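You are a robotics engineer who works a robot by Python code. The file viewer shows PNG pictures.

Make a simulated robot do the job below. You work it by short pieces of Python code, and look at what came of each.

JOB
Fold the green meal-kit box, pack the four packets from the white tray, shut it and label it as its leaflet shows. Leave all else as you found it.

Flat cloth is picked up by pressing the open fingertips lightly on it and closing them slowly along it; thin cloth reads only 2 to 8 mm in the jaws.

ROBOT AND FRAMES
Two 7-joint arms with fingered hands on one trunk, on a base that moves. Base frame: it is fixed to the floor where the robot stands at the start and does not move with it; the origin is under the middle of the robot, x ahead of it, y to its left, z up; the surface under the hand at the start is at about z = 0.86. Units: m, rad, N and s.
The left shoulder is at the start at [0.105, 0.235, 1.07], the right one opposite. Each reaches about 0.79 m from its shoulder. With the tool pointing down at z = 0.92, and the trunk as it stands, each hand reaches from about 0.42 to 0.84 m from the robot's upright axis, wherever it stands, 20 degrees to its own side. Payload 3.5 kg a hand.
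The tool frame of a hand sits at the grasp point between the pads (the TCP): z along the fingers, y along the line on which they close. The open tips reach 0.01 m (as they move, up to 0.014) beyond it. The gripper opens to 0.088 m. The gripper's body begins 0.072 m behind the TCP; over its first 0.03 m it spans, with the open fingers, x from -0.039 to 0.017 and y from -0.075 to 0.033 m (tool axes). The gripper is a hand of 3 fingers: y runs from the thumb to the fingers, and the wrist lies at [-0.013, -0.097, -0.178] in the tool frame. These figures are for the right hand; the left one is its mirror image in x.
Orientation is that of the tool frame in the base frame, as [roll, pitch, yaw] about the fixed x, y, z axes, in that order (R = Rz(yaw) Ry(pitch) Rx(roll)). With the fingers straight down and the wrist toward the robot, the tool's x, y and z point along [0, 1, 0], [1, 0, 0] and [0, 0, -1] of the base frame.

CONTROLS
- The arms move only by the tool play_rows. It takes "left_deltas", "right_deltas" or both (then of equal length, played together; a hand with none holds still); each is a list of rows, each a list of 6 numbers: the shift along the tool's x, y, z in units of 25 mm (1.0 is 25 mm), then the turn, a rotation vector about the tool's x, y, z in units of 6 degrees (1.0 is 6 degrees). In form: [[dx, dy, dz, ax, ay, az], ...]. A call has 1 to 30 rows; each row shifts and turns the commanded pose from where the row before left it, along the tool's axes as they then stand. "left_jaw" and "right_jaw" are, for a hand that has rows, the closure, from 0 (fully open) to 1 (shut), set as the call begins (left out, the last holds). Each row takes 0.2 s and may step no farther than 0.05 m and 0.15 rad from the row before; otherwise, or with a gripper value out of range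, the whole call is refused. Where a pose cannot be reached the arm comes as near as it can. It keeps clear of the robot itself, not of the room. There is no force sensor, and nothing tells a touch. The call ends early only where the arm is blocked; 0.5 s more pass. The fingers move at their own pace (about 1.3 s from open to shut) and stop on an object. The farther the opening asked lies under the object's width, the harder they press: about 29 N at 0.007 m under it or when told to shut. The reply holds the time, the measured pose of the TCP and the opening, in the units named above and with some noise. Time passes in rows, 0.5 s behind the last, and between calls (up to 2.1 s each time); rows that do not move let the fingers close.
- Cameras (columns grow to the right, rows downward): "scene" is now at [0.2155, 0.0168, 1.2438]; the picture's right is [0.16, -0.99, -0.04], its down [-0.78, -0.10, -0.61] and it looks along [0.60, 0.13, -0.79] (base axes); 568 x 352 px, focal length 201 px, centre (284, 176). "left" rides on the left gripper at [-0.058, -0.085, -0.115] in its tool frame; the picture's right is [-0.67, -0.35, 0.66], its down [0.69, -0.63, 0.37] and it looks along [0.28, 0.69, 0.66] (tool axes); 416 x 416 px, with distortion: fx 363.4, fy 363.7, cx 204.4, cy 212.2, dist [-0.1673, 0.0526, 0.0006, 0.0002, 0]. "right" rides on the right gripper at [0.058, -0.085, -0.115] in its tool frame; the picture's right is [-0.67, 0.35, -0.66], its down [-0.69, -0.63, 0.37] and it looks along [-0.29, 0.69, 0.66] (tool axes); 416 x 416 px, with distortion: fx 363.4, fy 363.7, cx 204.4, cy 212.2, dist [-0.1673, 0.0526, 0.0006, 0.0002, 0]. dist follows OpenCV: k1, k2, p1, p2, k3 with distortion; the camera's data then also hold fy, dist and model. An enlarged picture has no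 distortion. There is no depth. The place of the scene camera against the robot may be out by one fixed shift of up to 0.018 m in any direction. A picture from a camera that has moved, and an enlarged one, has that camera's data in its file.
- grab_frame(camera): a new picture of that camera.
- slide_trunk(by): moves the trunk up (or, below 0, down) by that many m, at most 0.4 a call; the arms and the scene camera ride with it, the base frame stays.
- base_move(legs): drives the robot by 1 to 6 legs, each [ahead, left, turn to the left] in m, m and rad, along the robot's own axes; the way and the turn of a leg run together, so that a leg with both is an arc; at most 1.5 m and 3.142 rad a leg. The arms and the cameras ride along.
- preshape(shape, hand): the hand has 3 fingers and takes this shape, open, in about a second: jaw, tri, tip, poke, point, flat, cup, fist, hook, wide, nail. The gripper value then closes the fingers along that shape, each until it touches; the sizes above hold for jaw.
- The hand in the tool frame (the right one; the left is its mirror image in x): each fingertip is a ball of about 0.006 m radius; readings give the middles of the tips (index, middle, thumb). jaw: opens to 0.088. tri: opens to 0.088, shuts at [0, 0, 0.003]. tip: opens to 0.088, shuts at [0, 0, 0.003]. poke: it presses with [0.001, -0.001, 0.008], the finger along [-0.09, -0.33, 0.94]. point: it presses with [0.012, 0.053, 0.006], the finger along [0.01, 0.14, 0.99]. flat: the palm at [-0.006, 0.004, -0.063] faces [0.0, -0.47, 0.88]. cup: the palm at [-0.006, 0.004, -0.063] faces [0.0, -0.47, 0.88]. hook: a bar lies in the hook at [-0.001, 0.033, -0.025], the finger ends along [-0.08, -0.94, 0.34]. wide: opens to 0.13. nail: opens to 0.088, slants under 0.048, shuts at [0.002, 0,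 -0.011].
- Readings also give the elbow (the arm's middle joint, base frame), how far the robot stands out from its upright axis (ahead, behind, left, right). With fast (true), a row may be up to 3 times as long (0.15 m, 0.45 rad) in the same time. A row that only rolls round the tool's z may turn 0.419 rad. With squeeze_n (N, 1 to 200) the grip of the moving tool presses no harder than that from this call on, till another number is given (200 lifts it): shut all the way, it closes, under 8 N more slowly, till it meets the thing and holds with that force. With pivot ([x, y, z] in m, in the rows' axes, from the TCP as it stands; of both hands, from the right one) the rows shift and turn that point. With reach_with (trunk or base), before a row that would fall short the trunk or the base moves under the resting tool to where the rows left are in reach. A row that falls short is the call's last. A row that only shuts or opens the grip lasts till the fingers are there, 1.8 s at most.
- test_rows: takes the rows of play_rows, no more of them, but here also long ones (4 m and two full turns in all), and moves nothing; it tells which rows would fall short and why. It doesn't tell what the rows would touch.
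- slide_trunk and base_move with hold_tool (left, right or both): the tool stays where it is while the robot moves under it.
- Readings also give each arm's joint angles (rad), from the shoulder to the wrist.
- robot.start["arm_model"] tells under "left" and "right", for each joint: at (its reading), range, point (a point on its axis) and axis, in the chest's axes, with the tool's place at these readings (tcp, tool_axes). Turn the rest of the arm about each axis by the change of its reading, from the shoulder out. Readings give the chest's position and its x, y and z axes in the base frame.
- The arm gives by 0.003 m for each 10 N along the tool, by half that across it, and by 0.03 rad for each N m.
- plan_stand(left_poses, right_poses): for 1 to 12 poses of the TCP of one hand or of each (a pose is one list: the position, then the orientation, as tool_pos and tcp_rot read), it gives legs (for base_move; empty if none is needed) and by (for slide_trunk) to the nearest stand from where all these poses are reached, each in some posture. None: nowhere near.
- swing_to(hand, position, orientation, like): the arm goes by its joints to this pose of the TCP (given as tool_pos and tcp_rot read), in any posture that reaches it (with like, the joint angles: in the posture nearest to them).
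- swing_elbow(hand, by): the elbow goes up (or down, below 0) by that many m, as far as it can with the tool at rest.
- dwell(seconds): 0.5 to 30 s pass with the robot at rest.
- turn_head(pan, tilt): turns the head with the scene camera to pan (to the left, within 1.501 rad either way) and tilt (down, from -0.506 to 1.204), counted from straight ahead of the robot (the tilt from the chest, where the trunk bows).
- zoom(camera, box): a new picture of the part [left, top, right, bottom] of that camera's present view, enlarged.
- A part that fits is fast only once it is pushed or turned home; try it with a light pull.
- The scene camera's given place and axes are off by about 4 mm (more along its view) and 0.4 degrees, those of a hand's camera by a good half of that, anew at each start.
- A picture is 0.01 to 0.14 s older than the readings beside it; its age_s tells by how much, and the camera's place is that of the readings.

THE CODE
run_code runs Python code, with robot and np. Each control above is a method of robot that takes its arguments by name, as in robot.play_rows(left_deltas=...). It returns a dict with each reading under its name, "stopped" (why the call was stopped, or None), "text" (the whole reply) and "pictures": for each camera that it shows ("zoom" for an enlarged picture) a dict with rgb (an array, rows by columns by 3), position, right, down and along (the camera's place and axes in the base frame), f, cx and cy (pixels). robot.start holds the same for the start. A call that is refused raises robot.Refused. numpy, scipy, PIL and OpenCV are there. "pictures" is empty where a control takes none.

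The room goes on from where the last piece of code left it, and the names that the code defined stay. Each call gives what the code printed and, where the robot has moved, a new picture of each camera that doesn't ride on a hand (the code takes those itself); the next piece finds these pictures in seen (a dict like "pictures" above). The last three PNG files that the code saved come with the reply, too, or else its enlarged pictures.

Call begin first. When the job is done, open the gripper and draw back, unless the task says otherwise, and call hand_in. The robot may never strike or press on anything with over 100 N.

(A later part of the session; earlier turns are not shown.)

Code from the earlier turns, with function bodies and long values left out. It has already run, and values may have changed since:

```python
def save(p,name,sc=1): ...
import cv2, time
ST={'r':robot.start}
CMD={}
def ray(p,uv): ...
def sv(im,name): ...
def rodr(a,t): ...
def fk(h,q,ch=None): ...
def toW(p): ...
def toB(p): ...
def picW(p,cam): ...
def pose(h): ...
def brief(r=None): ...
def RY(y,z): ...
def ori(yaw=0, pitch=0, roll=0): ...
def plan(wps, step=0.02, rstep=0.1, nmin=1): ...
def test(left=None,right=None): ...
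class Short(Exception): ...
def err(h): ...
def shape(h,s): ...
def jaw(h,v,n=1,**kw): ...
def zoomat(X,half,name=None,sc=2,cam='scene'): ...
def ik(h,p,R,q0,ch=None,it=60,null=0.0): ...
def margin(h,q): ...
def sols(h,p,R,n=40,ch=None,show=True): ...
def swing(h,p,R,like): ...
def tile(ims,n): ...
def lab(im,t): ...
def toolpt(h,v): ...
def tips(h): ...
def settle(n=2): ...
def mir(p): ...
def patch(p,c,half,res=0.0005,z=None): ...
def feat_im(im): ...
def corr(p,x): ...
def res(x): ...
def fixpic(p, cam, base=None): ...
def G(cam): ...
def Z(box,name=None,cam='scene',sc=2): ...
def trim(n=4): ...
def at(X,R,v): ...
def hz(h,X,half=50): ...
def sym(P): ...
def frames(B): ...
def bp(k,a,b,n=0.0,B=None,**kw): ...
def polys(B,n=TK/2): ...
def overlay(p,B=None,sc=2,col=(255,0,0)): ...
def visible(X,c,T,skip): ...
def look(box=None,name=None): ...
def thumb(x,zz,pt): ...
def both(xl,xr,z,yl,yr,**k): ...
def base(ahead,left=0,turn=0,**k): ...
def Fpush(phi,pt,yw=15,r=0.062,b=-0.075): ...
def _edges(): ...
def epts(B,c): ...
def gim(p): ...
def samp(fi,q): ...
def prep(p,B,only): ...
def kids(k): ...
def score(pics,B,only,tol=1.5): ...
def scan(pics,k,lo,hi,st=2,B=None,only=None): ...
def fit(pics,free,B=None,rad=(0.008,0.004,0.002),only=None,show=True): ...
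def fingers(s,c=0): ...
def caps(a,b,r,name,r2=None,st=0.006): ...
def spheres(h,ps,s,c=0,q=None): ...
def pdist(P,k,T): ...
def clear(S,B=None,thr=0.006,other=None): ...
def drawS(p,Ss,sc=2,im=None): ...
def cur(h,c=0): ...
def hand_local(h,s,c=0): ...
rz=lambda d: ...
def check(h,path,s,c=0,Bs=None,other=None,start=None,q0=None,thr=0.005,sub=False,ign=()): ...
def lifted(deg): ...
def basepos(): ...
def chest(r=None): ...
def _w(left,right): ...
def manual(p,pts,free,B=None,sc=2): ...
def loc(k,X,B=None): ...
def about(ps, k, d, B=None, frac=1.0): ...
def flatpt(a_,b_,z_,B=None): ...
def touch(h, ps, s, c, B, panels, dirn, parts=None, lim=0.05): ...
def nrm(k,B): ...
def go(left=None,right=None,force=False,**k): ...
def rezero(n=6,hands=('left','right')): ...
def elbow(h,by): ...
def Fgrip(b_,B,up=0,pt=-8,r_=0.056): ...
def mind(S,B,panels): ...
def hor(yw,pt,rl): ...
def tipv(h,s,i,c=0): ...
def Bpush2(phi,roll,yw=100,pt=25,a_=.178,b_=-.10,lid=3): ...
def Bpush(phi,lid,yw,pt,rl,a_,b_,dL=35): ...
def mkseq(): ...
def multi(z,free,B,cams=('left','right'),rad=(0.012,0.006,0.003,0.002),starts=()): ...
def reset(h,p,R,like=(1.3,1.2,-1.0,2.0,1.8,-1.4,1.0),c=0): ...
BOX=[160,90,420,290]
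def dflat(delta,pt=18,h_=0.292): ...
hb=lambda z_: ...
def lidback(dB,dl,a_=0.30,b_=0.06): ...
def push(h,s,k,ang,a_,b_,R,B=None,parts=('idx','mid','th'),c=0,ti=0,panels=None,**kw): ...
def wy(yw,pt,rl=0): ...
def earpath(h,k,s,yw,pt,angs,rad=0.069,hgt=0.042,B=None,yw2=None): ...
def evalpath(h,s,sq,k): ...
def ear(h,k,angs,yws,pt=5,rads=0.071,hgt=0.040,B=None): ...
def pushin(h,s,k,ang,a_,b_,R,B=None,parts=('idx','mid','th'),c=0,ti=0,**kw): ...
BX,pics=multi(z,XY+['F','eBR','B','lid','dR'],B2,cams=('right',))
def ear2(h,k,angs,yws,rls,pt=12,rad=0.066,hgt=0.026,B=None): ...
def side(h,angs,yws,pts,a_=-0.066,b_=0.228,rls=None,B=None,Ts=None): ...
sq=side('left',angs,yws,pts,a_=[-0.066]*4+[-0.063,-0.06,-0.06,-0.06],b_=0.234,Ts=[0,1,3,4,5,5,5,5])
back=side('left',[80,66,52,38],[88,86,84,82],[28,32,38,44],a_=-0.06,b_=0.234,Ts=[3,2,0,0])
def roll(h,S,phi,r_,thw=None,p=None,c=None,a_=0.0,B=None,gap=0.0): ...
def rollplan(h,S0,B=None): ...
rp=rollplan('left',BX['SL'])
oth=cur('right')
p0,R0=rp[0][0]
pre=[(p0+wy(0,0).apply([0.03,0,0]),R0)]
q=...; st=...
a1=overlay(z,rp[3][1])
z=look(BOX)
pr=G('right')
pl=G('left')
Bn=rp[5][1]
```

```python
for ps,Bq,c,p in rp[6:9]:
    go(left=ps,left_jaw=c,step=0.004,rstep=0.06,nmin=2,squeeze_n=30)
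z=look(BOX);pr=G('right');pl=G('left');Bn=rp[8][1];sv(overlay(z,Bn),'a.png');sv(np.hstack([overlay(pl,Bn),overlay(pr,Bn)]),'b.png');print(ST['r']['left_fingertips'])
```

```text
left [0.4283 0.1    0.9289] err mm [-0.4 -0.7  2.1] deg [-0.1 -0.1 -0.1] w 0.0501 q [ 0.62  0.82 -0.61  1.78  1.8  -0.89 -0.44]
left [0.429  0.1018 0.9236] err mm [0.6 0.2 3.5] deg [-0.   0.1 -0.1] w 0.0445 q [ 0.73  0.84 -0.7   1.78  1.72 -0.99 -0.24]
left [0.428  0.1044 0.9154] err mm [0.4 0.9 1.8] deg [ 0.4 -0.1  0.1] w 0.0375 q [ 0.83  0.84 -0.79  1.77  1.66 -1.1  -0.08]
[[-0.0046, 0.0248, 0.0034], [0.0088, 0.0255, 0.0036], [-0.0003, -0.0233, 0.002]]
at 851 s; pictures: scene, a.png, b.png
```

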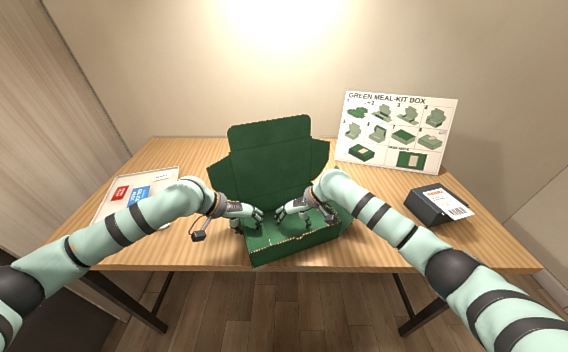

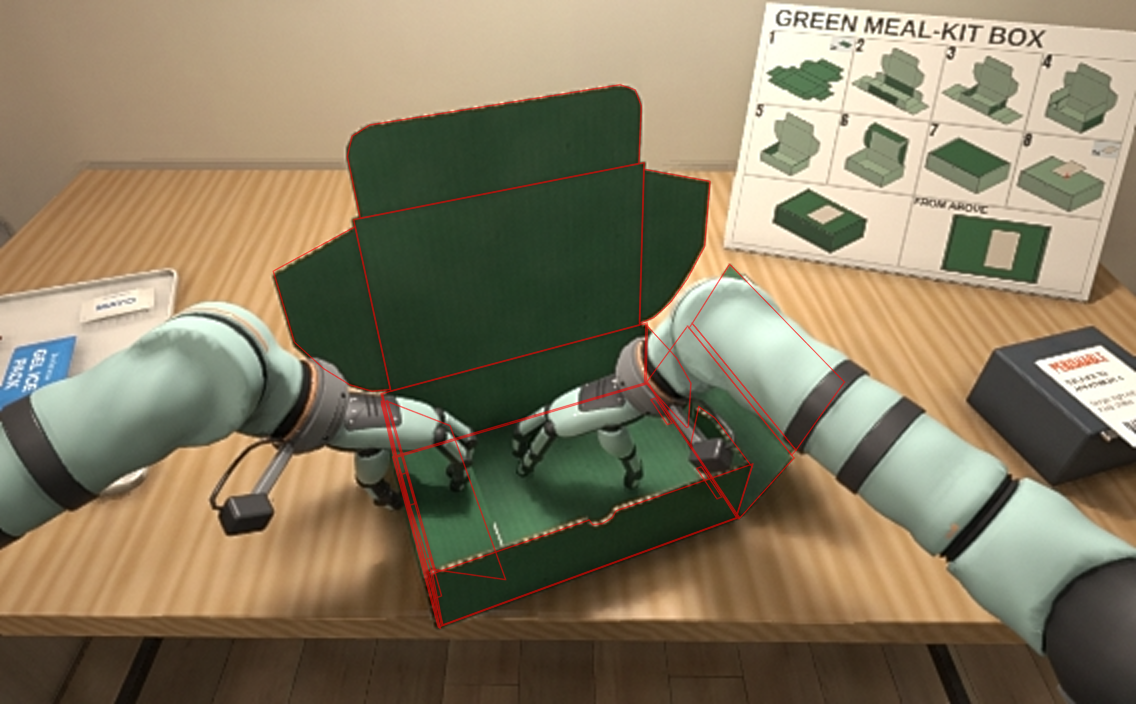

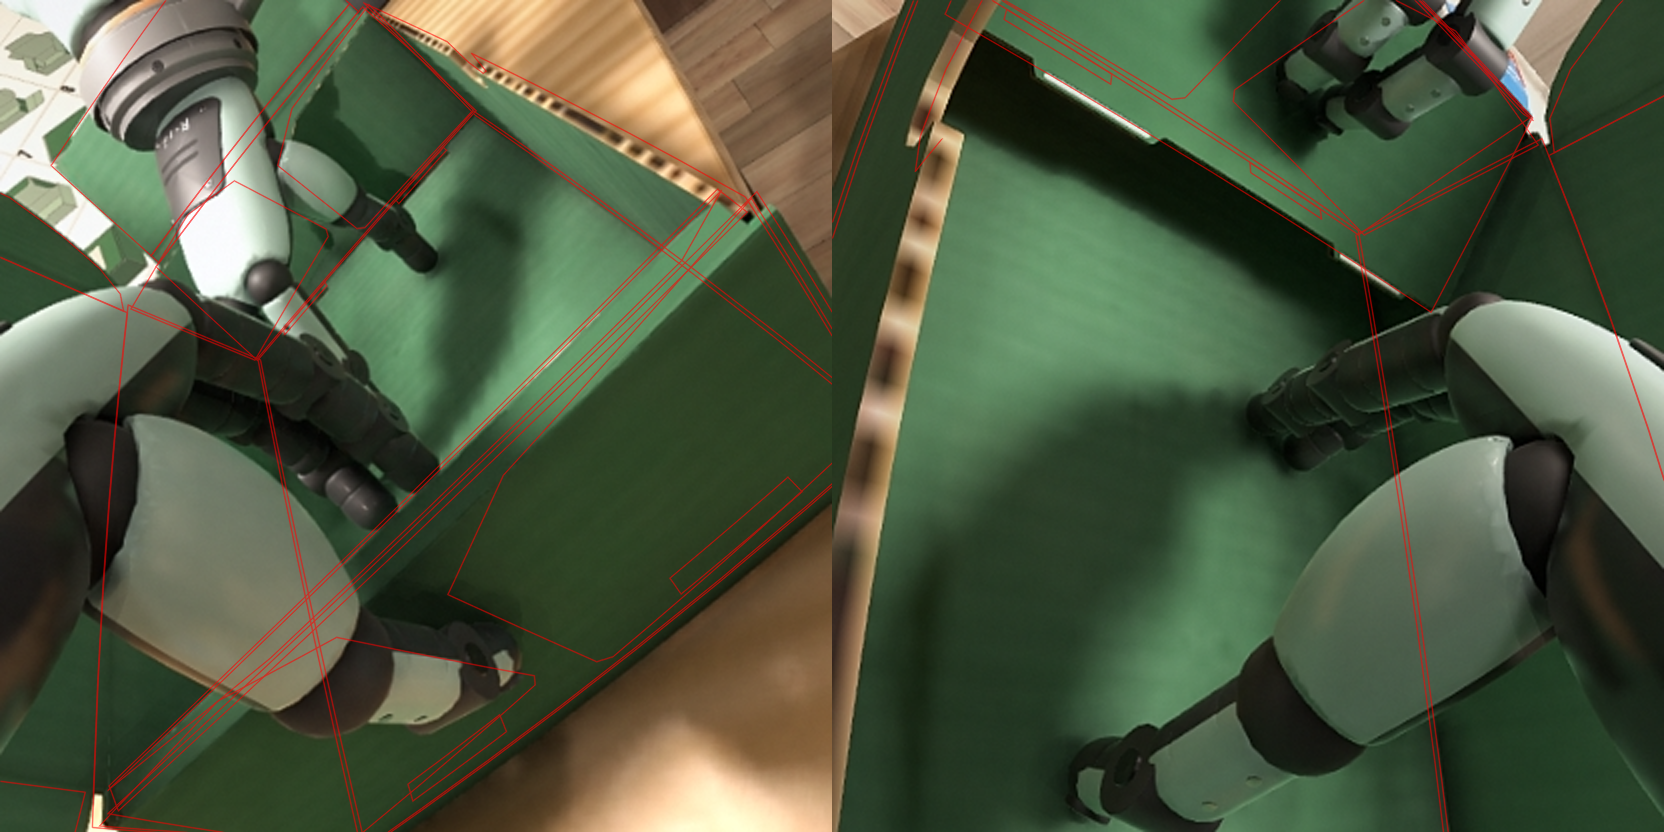

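```python
ims=[]
for ps,Bq,c,p in rp[9:]:
    go(left=ps,left_jaw=c,step=0.004,rstep=0.06,nmin=3)
    print(ST['r']['left_fingertips'])
    if 2*Bq['TL']>=160: ims.append(Z([70,0,290,130],cam='right')['rgb'])
z=look(BOX);pr=G('right');pl=G('left');Bn=rp[-1][1];sv(overlay(z,Bn),'a.png');sv(np.hstack([overlay(pl,Bn),overlay(pr,Bn)]),'b.png');sv(np.hstack(ims),'c.png')
```

```text
left [0.4284 0.107  0.9107] err mm [2.  0.6 2.8] deg [-0.1 -0.1  0.2] w 0.032 q [ 0.89  0.84 -0.85  1.76  1.66 -1.18  0.01]
[[-0.0048, 0.0199, 0.004], [0.009, 0.0211, 0.0026], [-0.0002, -0.0213, 0.0022]]
left [0.426  0.1104 0.9057] err mm [0.8 0.9 2.4] deg [ 0.1 -0.3 -0.1] w 0.0222 q [ 0.94  0.83 -0.9   1.74  1.66 -1.26  0.08]
[[-0.0045, 0.0142, 0.0018], [0.0093, 0.0137, 0.0024], [0.0004, -0.0164, 0.0002]]
left [0.4219 0.1151 0.9029] err mm [-2.1  2.5  3.1] deg [ 0.3 -0.1  0.2] w 0.0147 q [ 0.96  0.83 -0.92  1.73  1.67 -1.29  0.11]
[[-0.005, 0.01, 0.0008], [0.0103, 0.0098, 0.0018], [0.0004, -0.0113, 0.001]]
left [0.4218 0.117  0.9003] err mm [-0.9  0.9  3.2] deg [ 0.2 -0.3  0.1] w 0.0123 q [ 0.96  0.83 -0.93  1.73  1.66 -1.3   0.11]
[[-0.0039, 0.0068, 0.0005], [0.0092, 0.0082, 0.0011], [-0.0001, -0.009, 0.001]]
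at 858 s; pictures: scene, a.png, b.png, c.png
```

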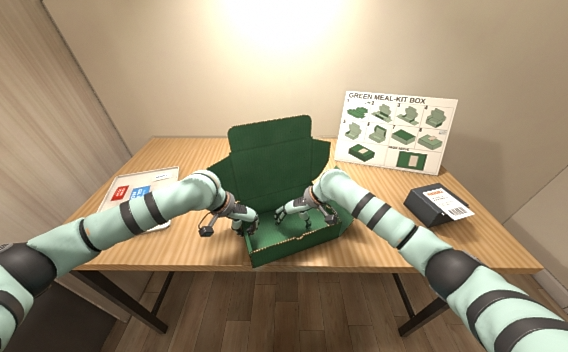

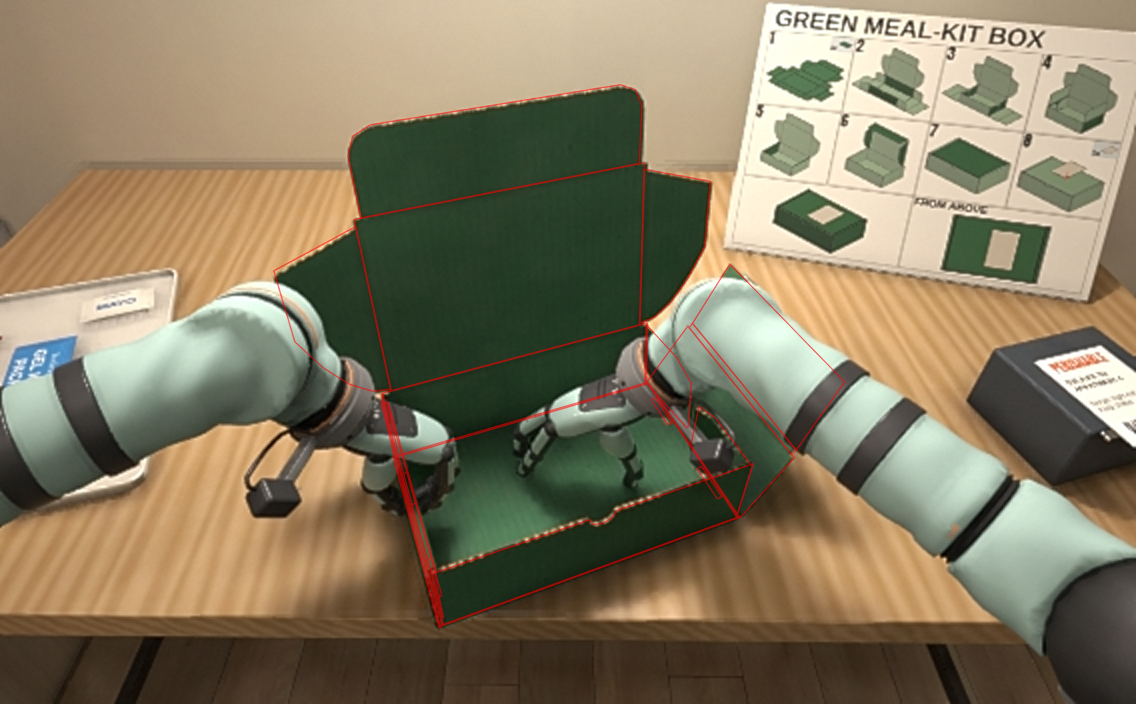

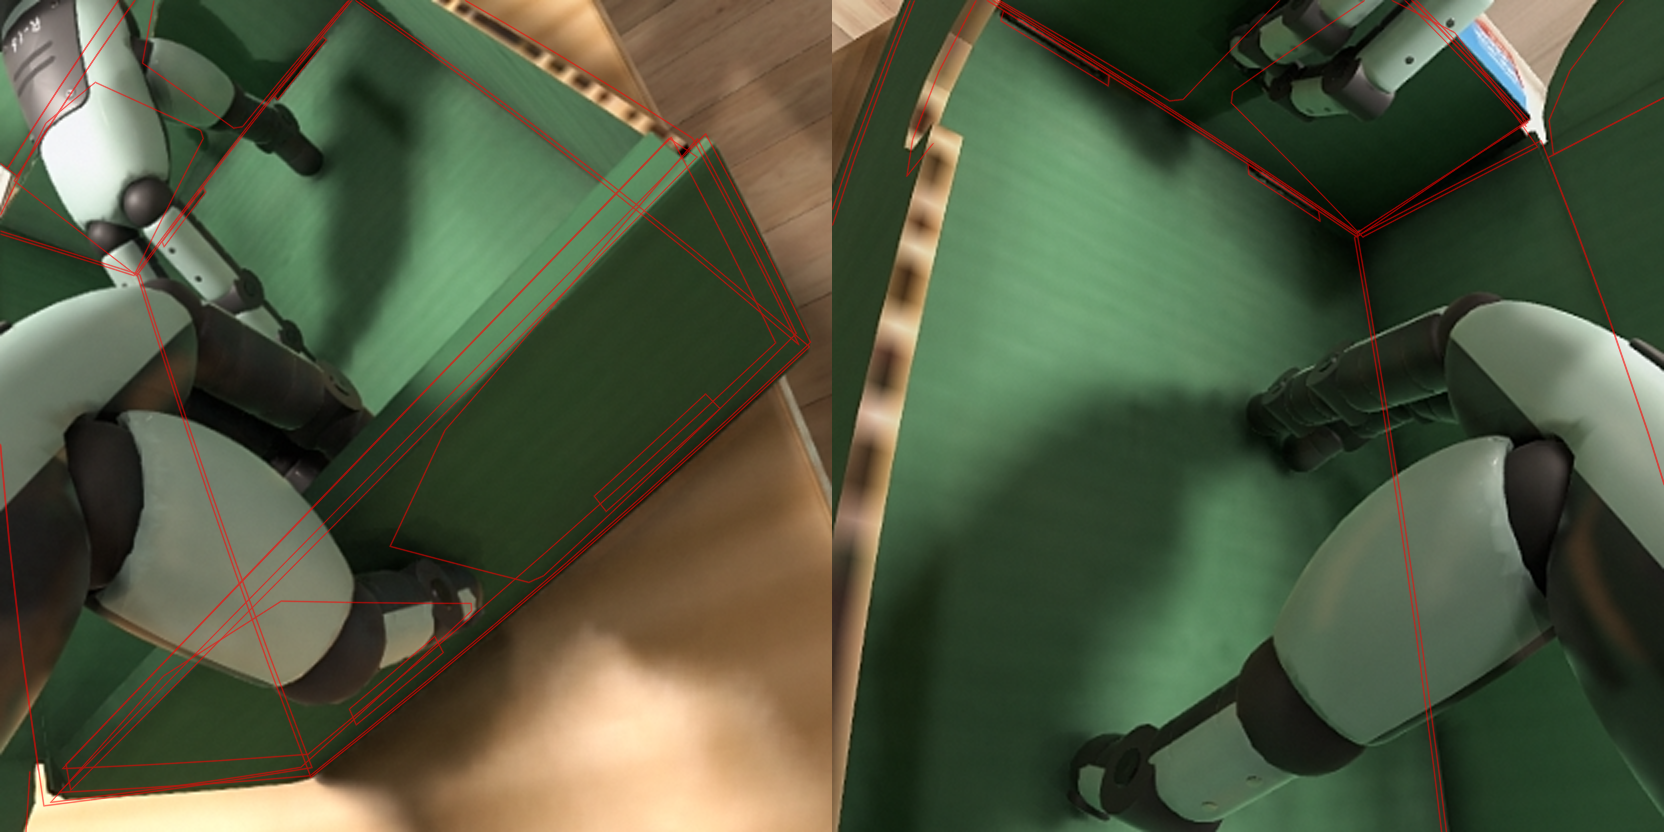

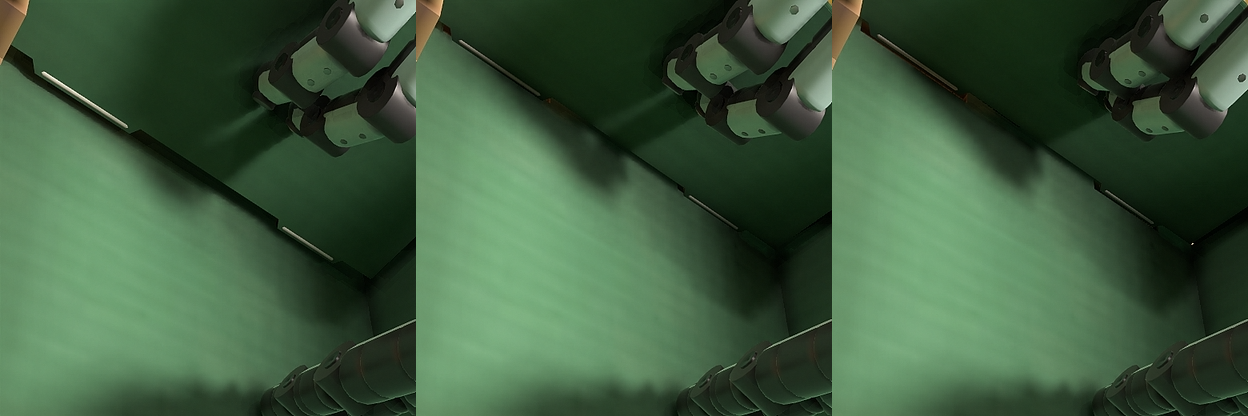

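```python
ims=[]
jaw('left',1.0,n=4);ims.append(Z([70,0,290,130],cam='right')['rgb'])
jaw('left',0.8,n=3);ims.append(Z([70,0,290,130],cam='right')['rgb'])
jaw('left',0.62,n=3);ims.append(Z([70,0,290,130],cam='right')['rgb'])
sv(cv2.resize(np.clip(np.hstack(ims).astype(float)*1.8,0,255).astype(np.uint8),None,fx=1.4,fy=1.4),'c.png')
z=look(BOX);pl=G('left');pr=G('right');sv(np.hstack([overlay(pl,Bn),overlay(pr,Bn)]),'b.png');save(z,'a.png',2)
```

```text
left jaw 1.0 [[-0.0062, 0.0068, 0.0016], [0.0092, 0.0082, 0.0011], [-0.0001, -0.009, 0.001]] 0.0091
left jaw 0.8 [[-0.0049, 0.0101, 0.0018], [0.0092, 0.0117, 0.0024], [-0.0001, -0.009, 0.0005]] 0.0171
left jaw 0.62 [[-0.0042, 0.0234, 0.0039], [0.0094, 0.0228, 0.0033], [0.0004, -0.0226, 0.0034]] 0.0342
at 867 s; pictures: scene, c.png, b.png, a.png
```

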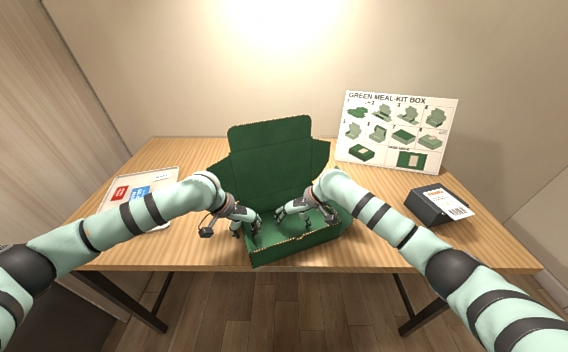

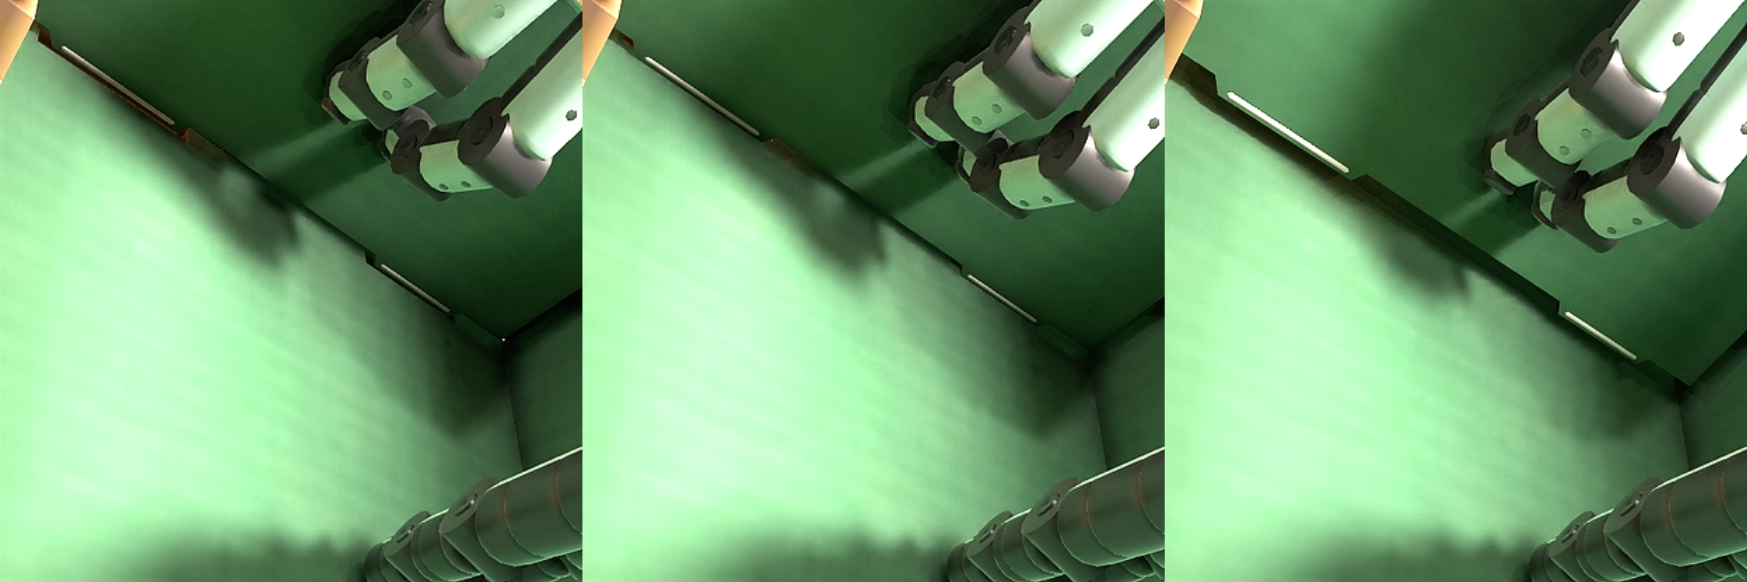

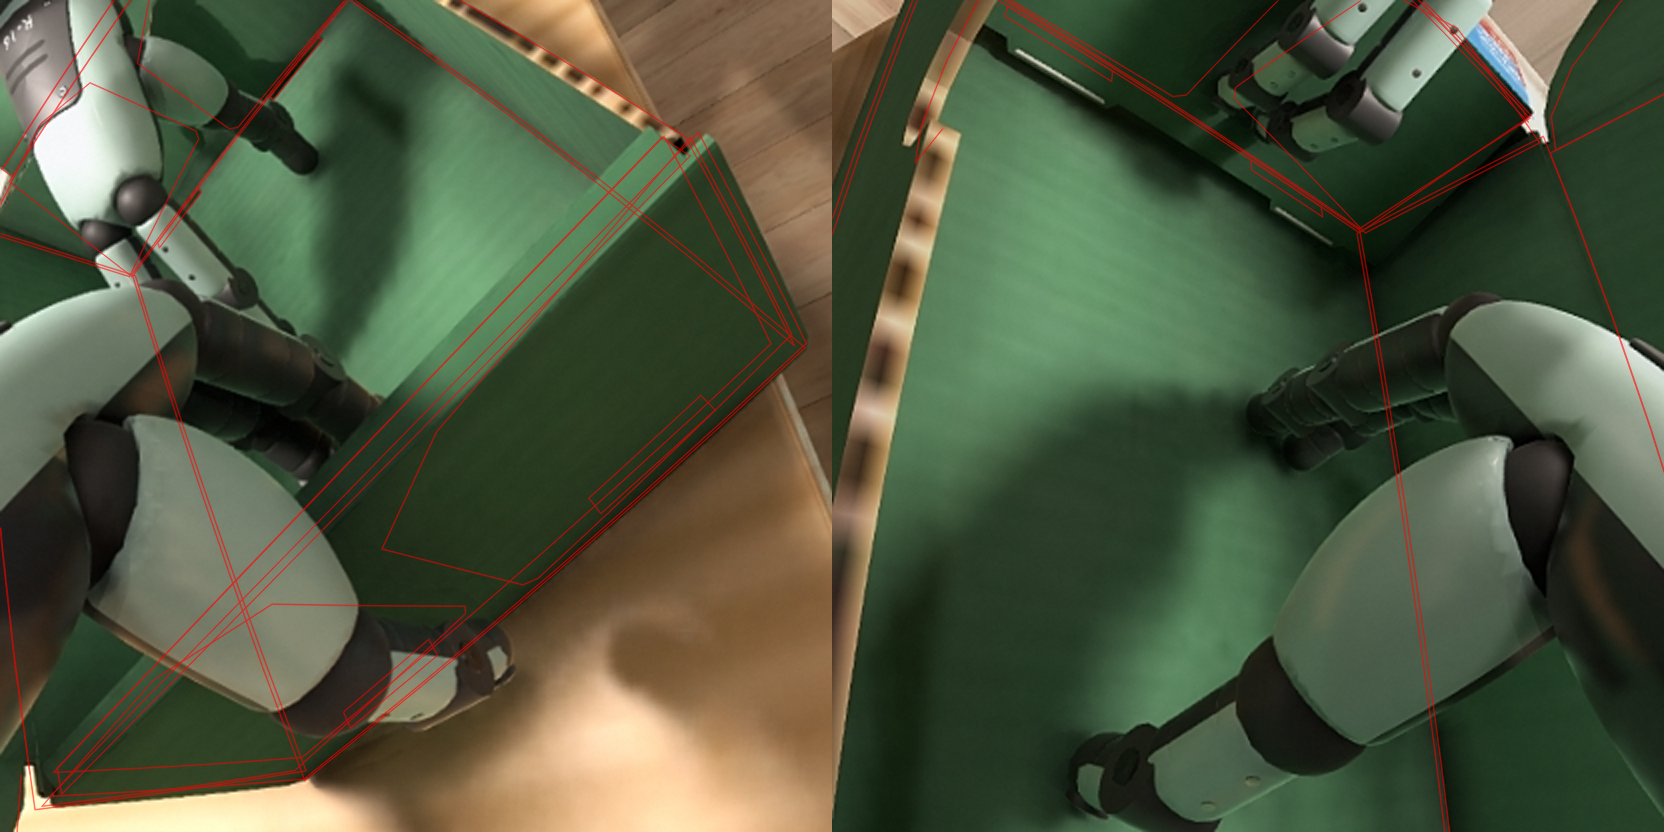

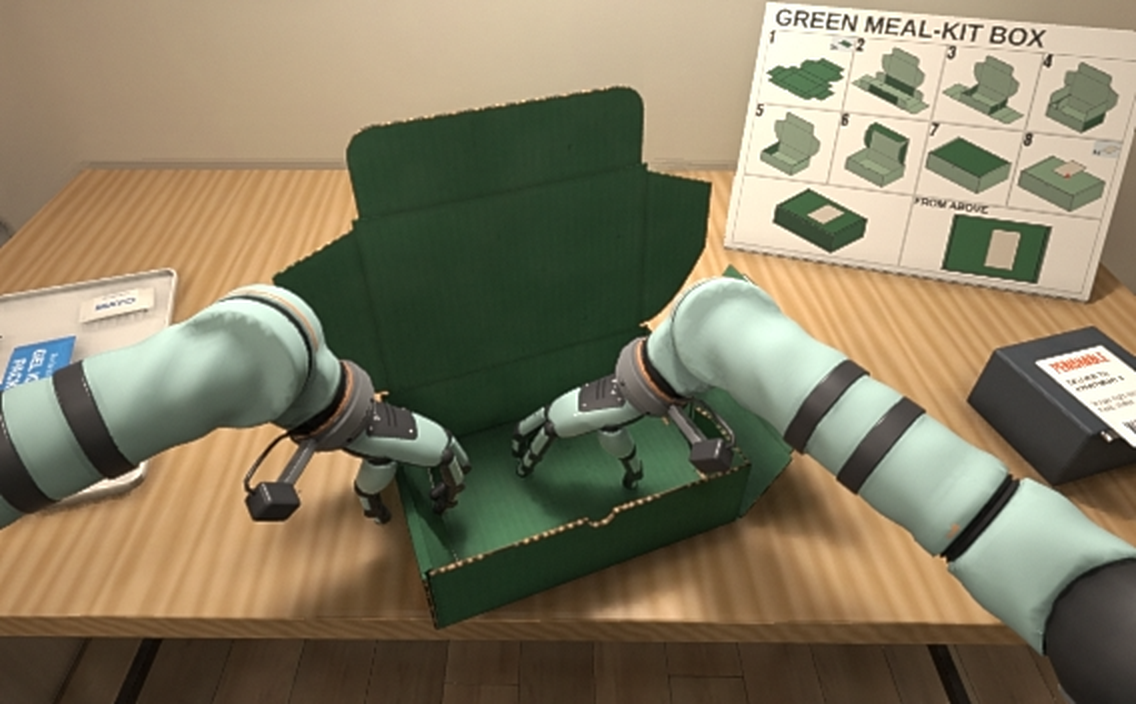

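```python
jaw('left',1.0,n=6)
zr=Z([85,0,175,70],cam='right');zr2=Z([195,70,275,130],cam='right');zl=Z([300,45,380,125],cam='left')
X=bp('TL',-0.084,0.213,B=rp[-1][1]);zs=zoomat(X,14)
br=lambda p,g=1.8:np.clip(p['rgb'].astype(float)*g,0,255).astype(np.uint8)
def ovb(p,B,g=1.8): return overlay(dict(p,rgb=br(p,g)),B)
Bn=rp[-1][1]
sv(np.vstack([np.hstack([cv2.resize(br(zr),None,fx=2,fy=2),cv2.resize(br(zr2),None,fx=2,fy=2)]),np.hstack([ovb(zr,Bn),ovb(zr2,Bn)])]),'a.png')
sv(np.hstack([cv2.resize(br(zl,1.2),None,fx=2,fy=2),ovb(zl,Bn,1.2)]),'b.png');sv(ovb(zs,Bn,1.3),'c.png')
```

```text
left jaw 1.0 [[-0.0049, 0.0121, 0.0013], [0.009, 0.0114, 0.0003], [-0.001, -0.0041, 0.0004]] 0.014
at 873 s; pictures: scene, a.png, b.png, c.png
```

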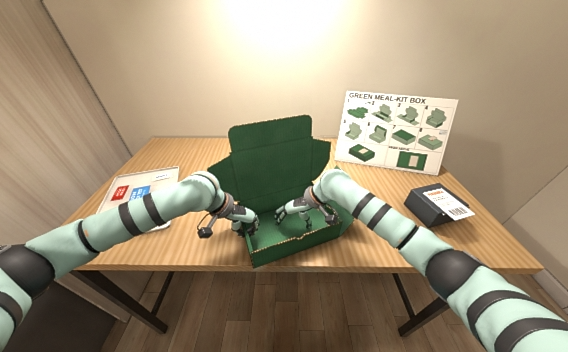

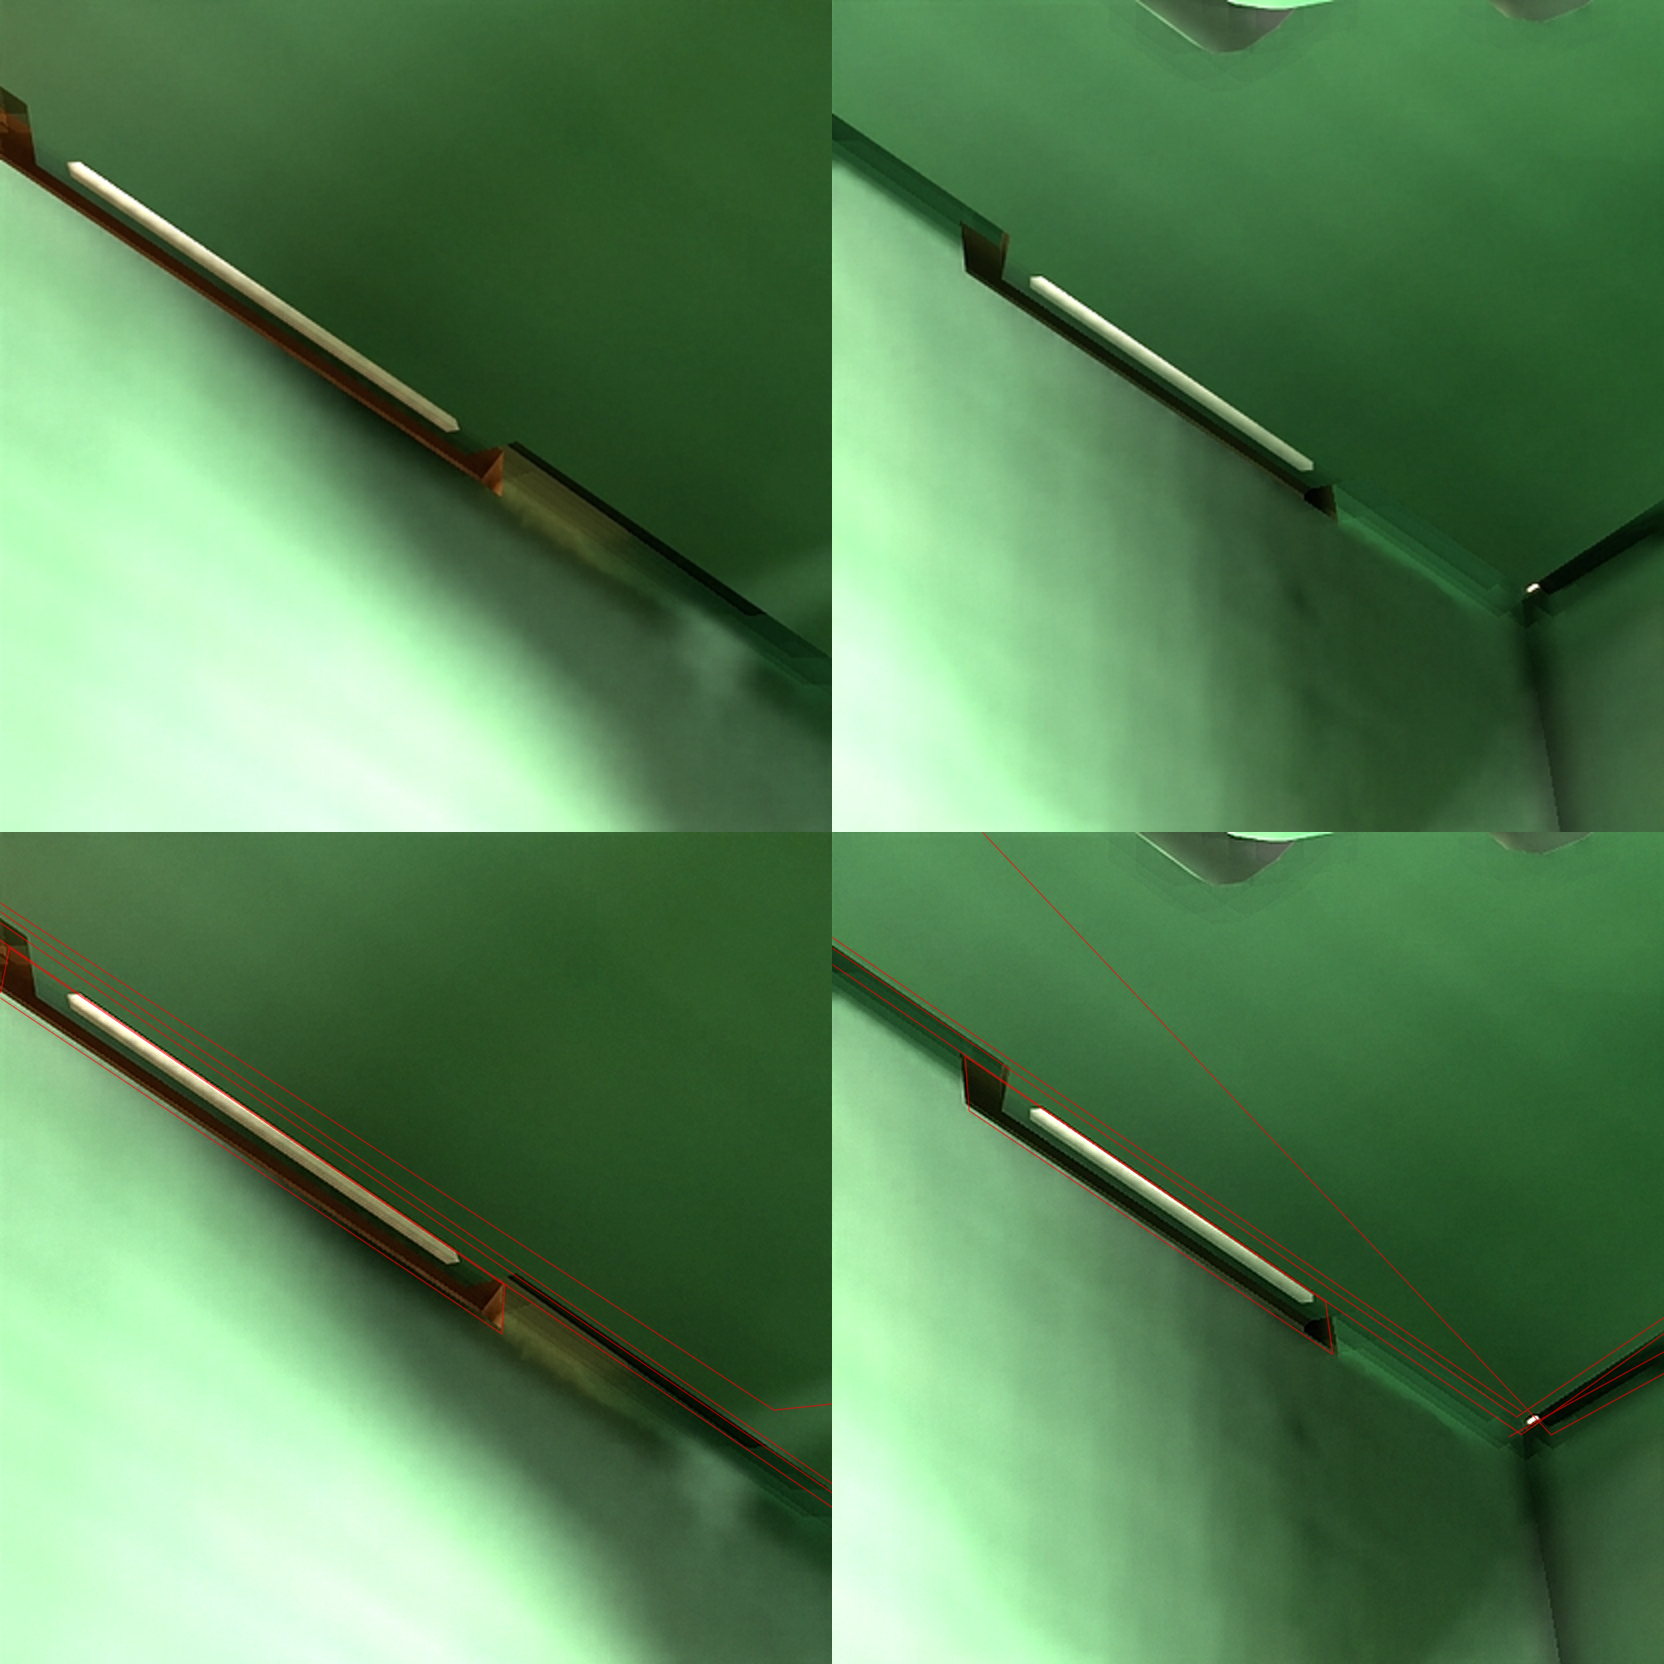

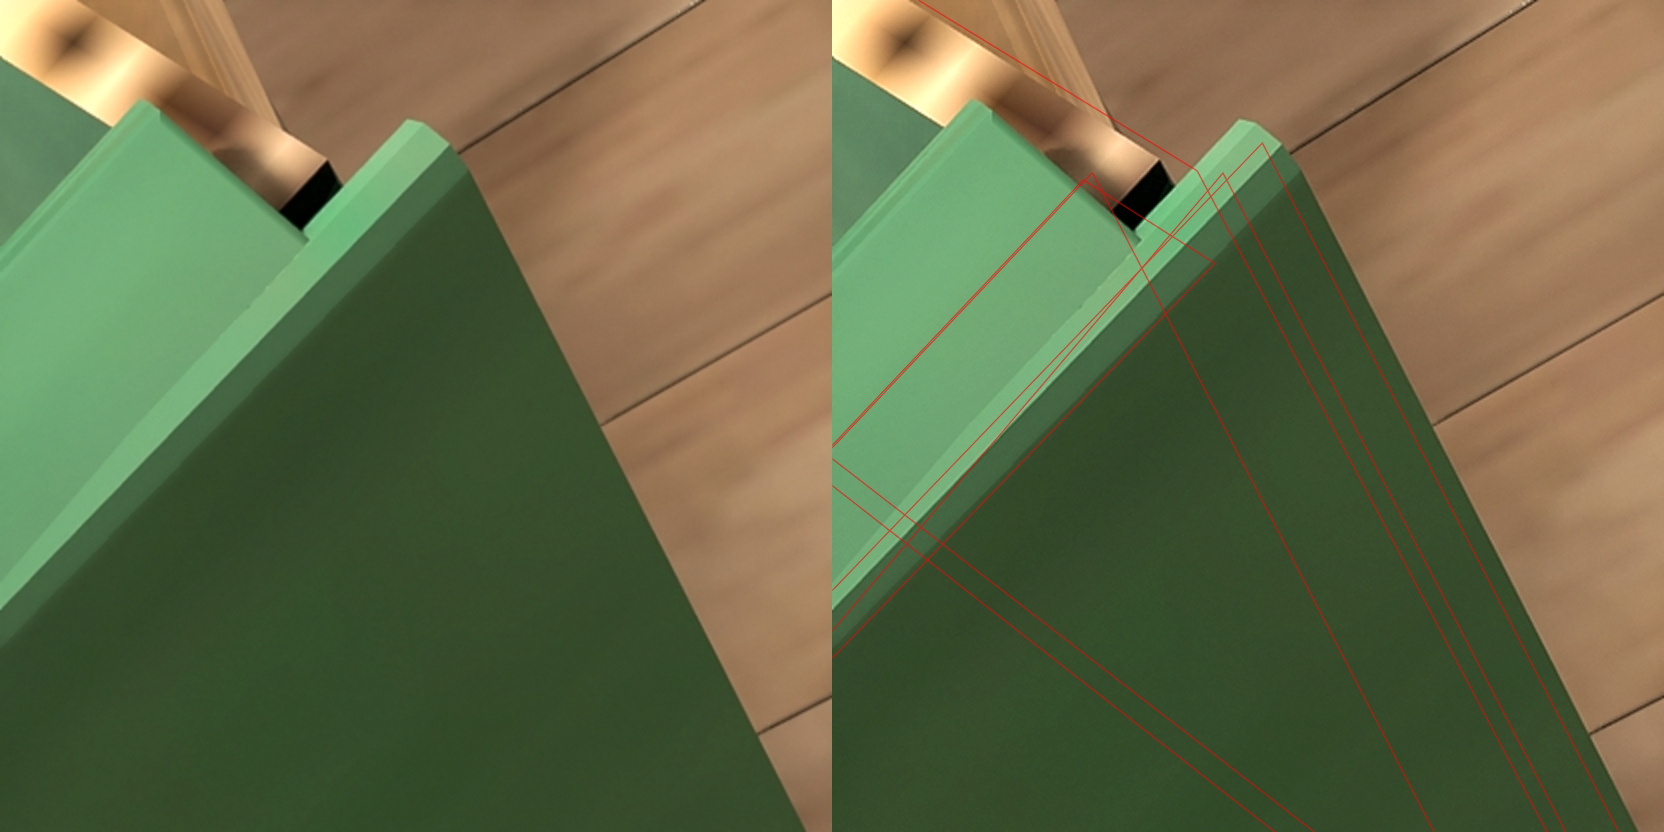

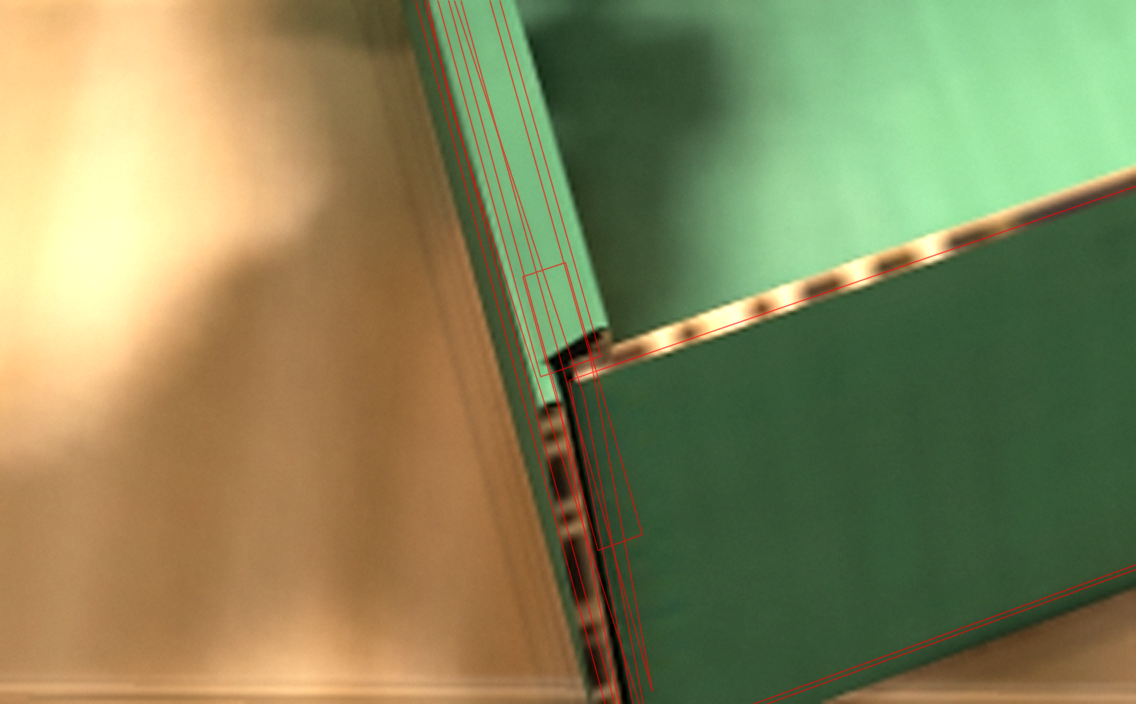

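```python
def onplane(p,uv,axis,val,B=None):
    o,v=ray(p,uv);R,o_=frames(B or BX)['base'];ol=(o-o_)@R;vl=v@R;return ol+vl*(val-ol[axis])/vl[axis]
for uv in ((545,360),(605,328),(540,405),(560,402),(575,372),(640,352)): print(uv,(onplane(zs,np.array(uv)/2,0,-0.084)*1000).round(1))
for nm,p,uvs in (('front tab',zr,((68,165),(458,428),(36,163),(478,462),(28,105),(510,443))),('back tab',zr2,((1031-832,279),(1313-832,467),(1002-832,278),(1304-832,495),(1008-832,234),(1335-832,486)))):
    for uv in uvs: print(nm,uv,(onplane(p,np.array(uv)/2,1,0.126)*1000).round(1))
print((onplane(zr,np.array((500,493))/2,2,0.0015)*1000).round(1),(onplane(zr2,np.array((967-832,271))/2,2,0.0015)*1000).round(1),(onplane(zr2,np.array((1337-832,517))/2,2,0.0015)*1000).round(1))
print(zr['position'],loc('base',zr['position']))
zb=Z([310,25,390,105],cam='right');sv(np.hstack([cv2.resize(br(zb),None,fx=2,fy=2),ovb(zb,Bn)]),'a.png')
zl2=Z([0,340,76,416],cam='left');sv(np.hstack([cv2.resize(br(zl2),None,fx=2,fy=2),ovb(zl2,Bn)]),'b.png')
```

```text
(545, 360) [-84.  132.8  78.2]
(605, 328) [-84.  126.6  80.2]
(540, 405) [-84.  134.1  70.6]
(560, 402) [-84.  132.2  70. ]
(575, 372) [-84.  130.2  74.3]
(640, 352) [-84.  123.7  73.9]
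front tab (68, 165) [-59.7 126.    3.5]
front tab (458, 428) [-32.7 126.    3.6]
front tab (36, 163) [-61.2 126.    2.4]
front tab (478, 462) [-30.4 126.    2.4]
front tab (28, 105) [-63.1 126.    5.3]
front tab (510, 443) [-29.6 126.    4.9]
back tab (199, 279) [ 31.8 126.    3.4]
back tab (481, 467) [ 58.7 126.    3.7]
back tab (170, 278) [ 30.3 126.    2.3]
back tab (472, 495) [ 60.2 126.    1.4]
back tab (176, 234) [ 28.1 126.    5.2]
back tab (503, 486) [ 61.3 126.    3.4]
[-28.2 125.8   1.5] [ 27.8 125.6   1.5] [ 63.6 125.9   1.5]
[ 0.4045 -0.0947  0.9834] [-0.0951 -0.0607  0.1219]
at 876 s; pictures: a.png, b.png
```

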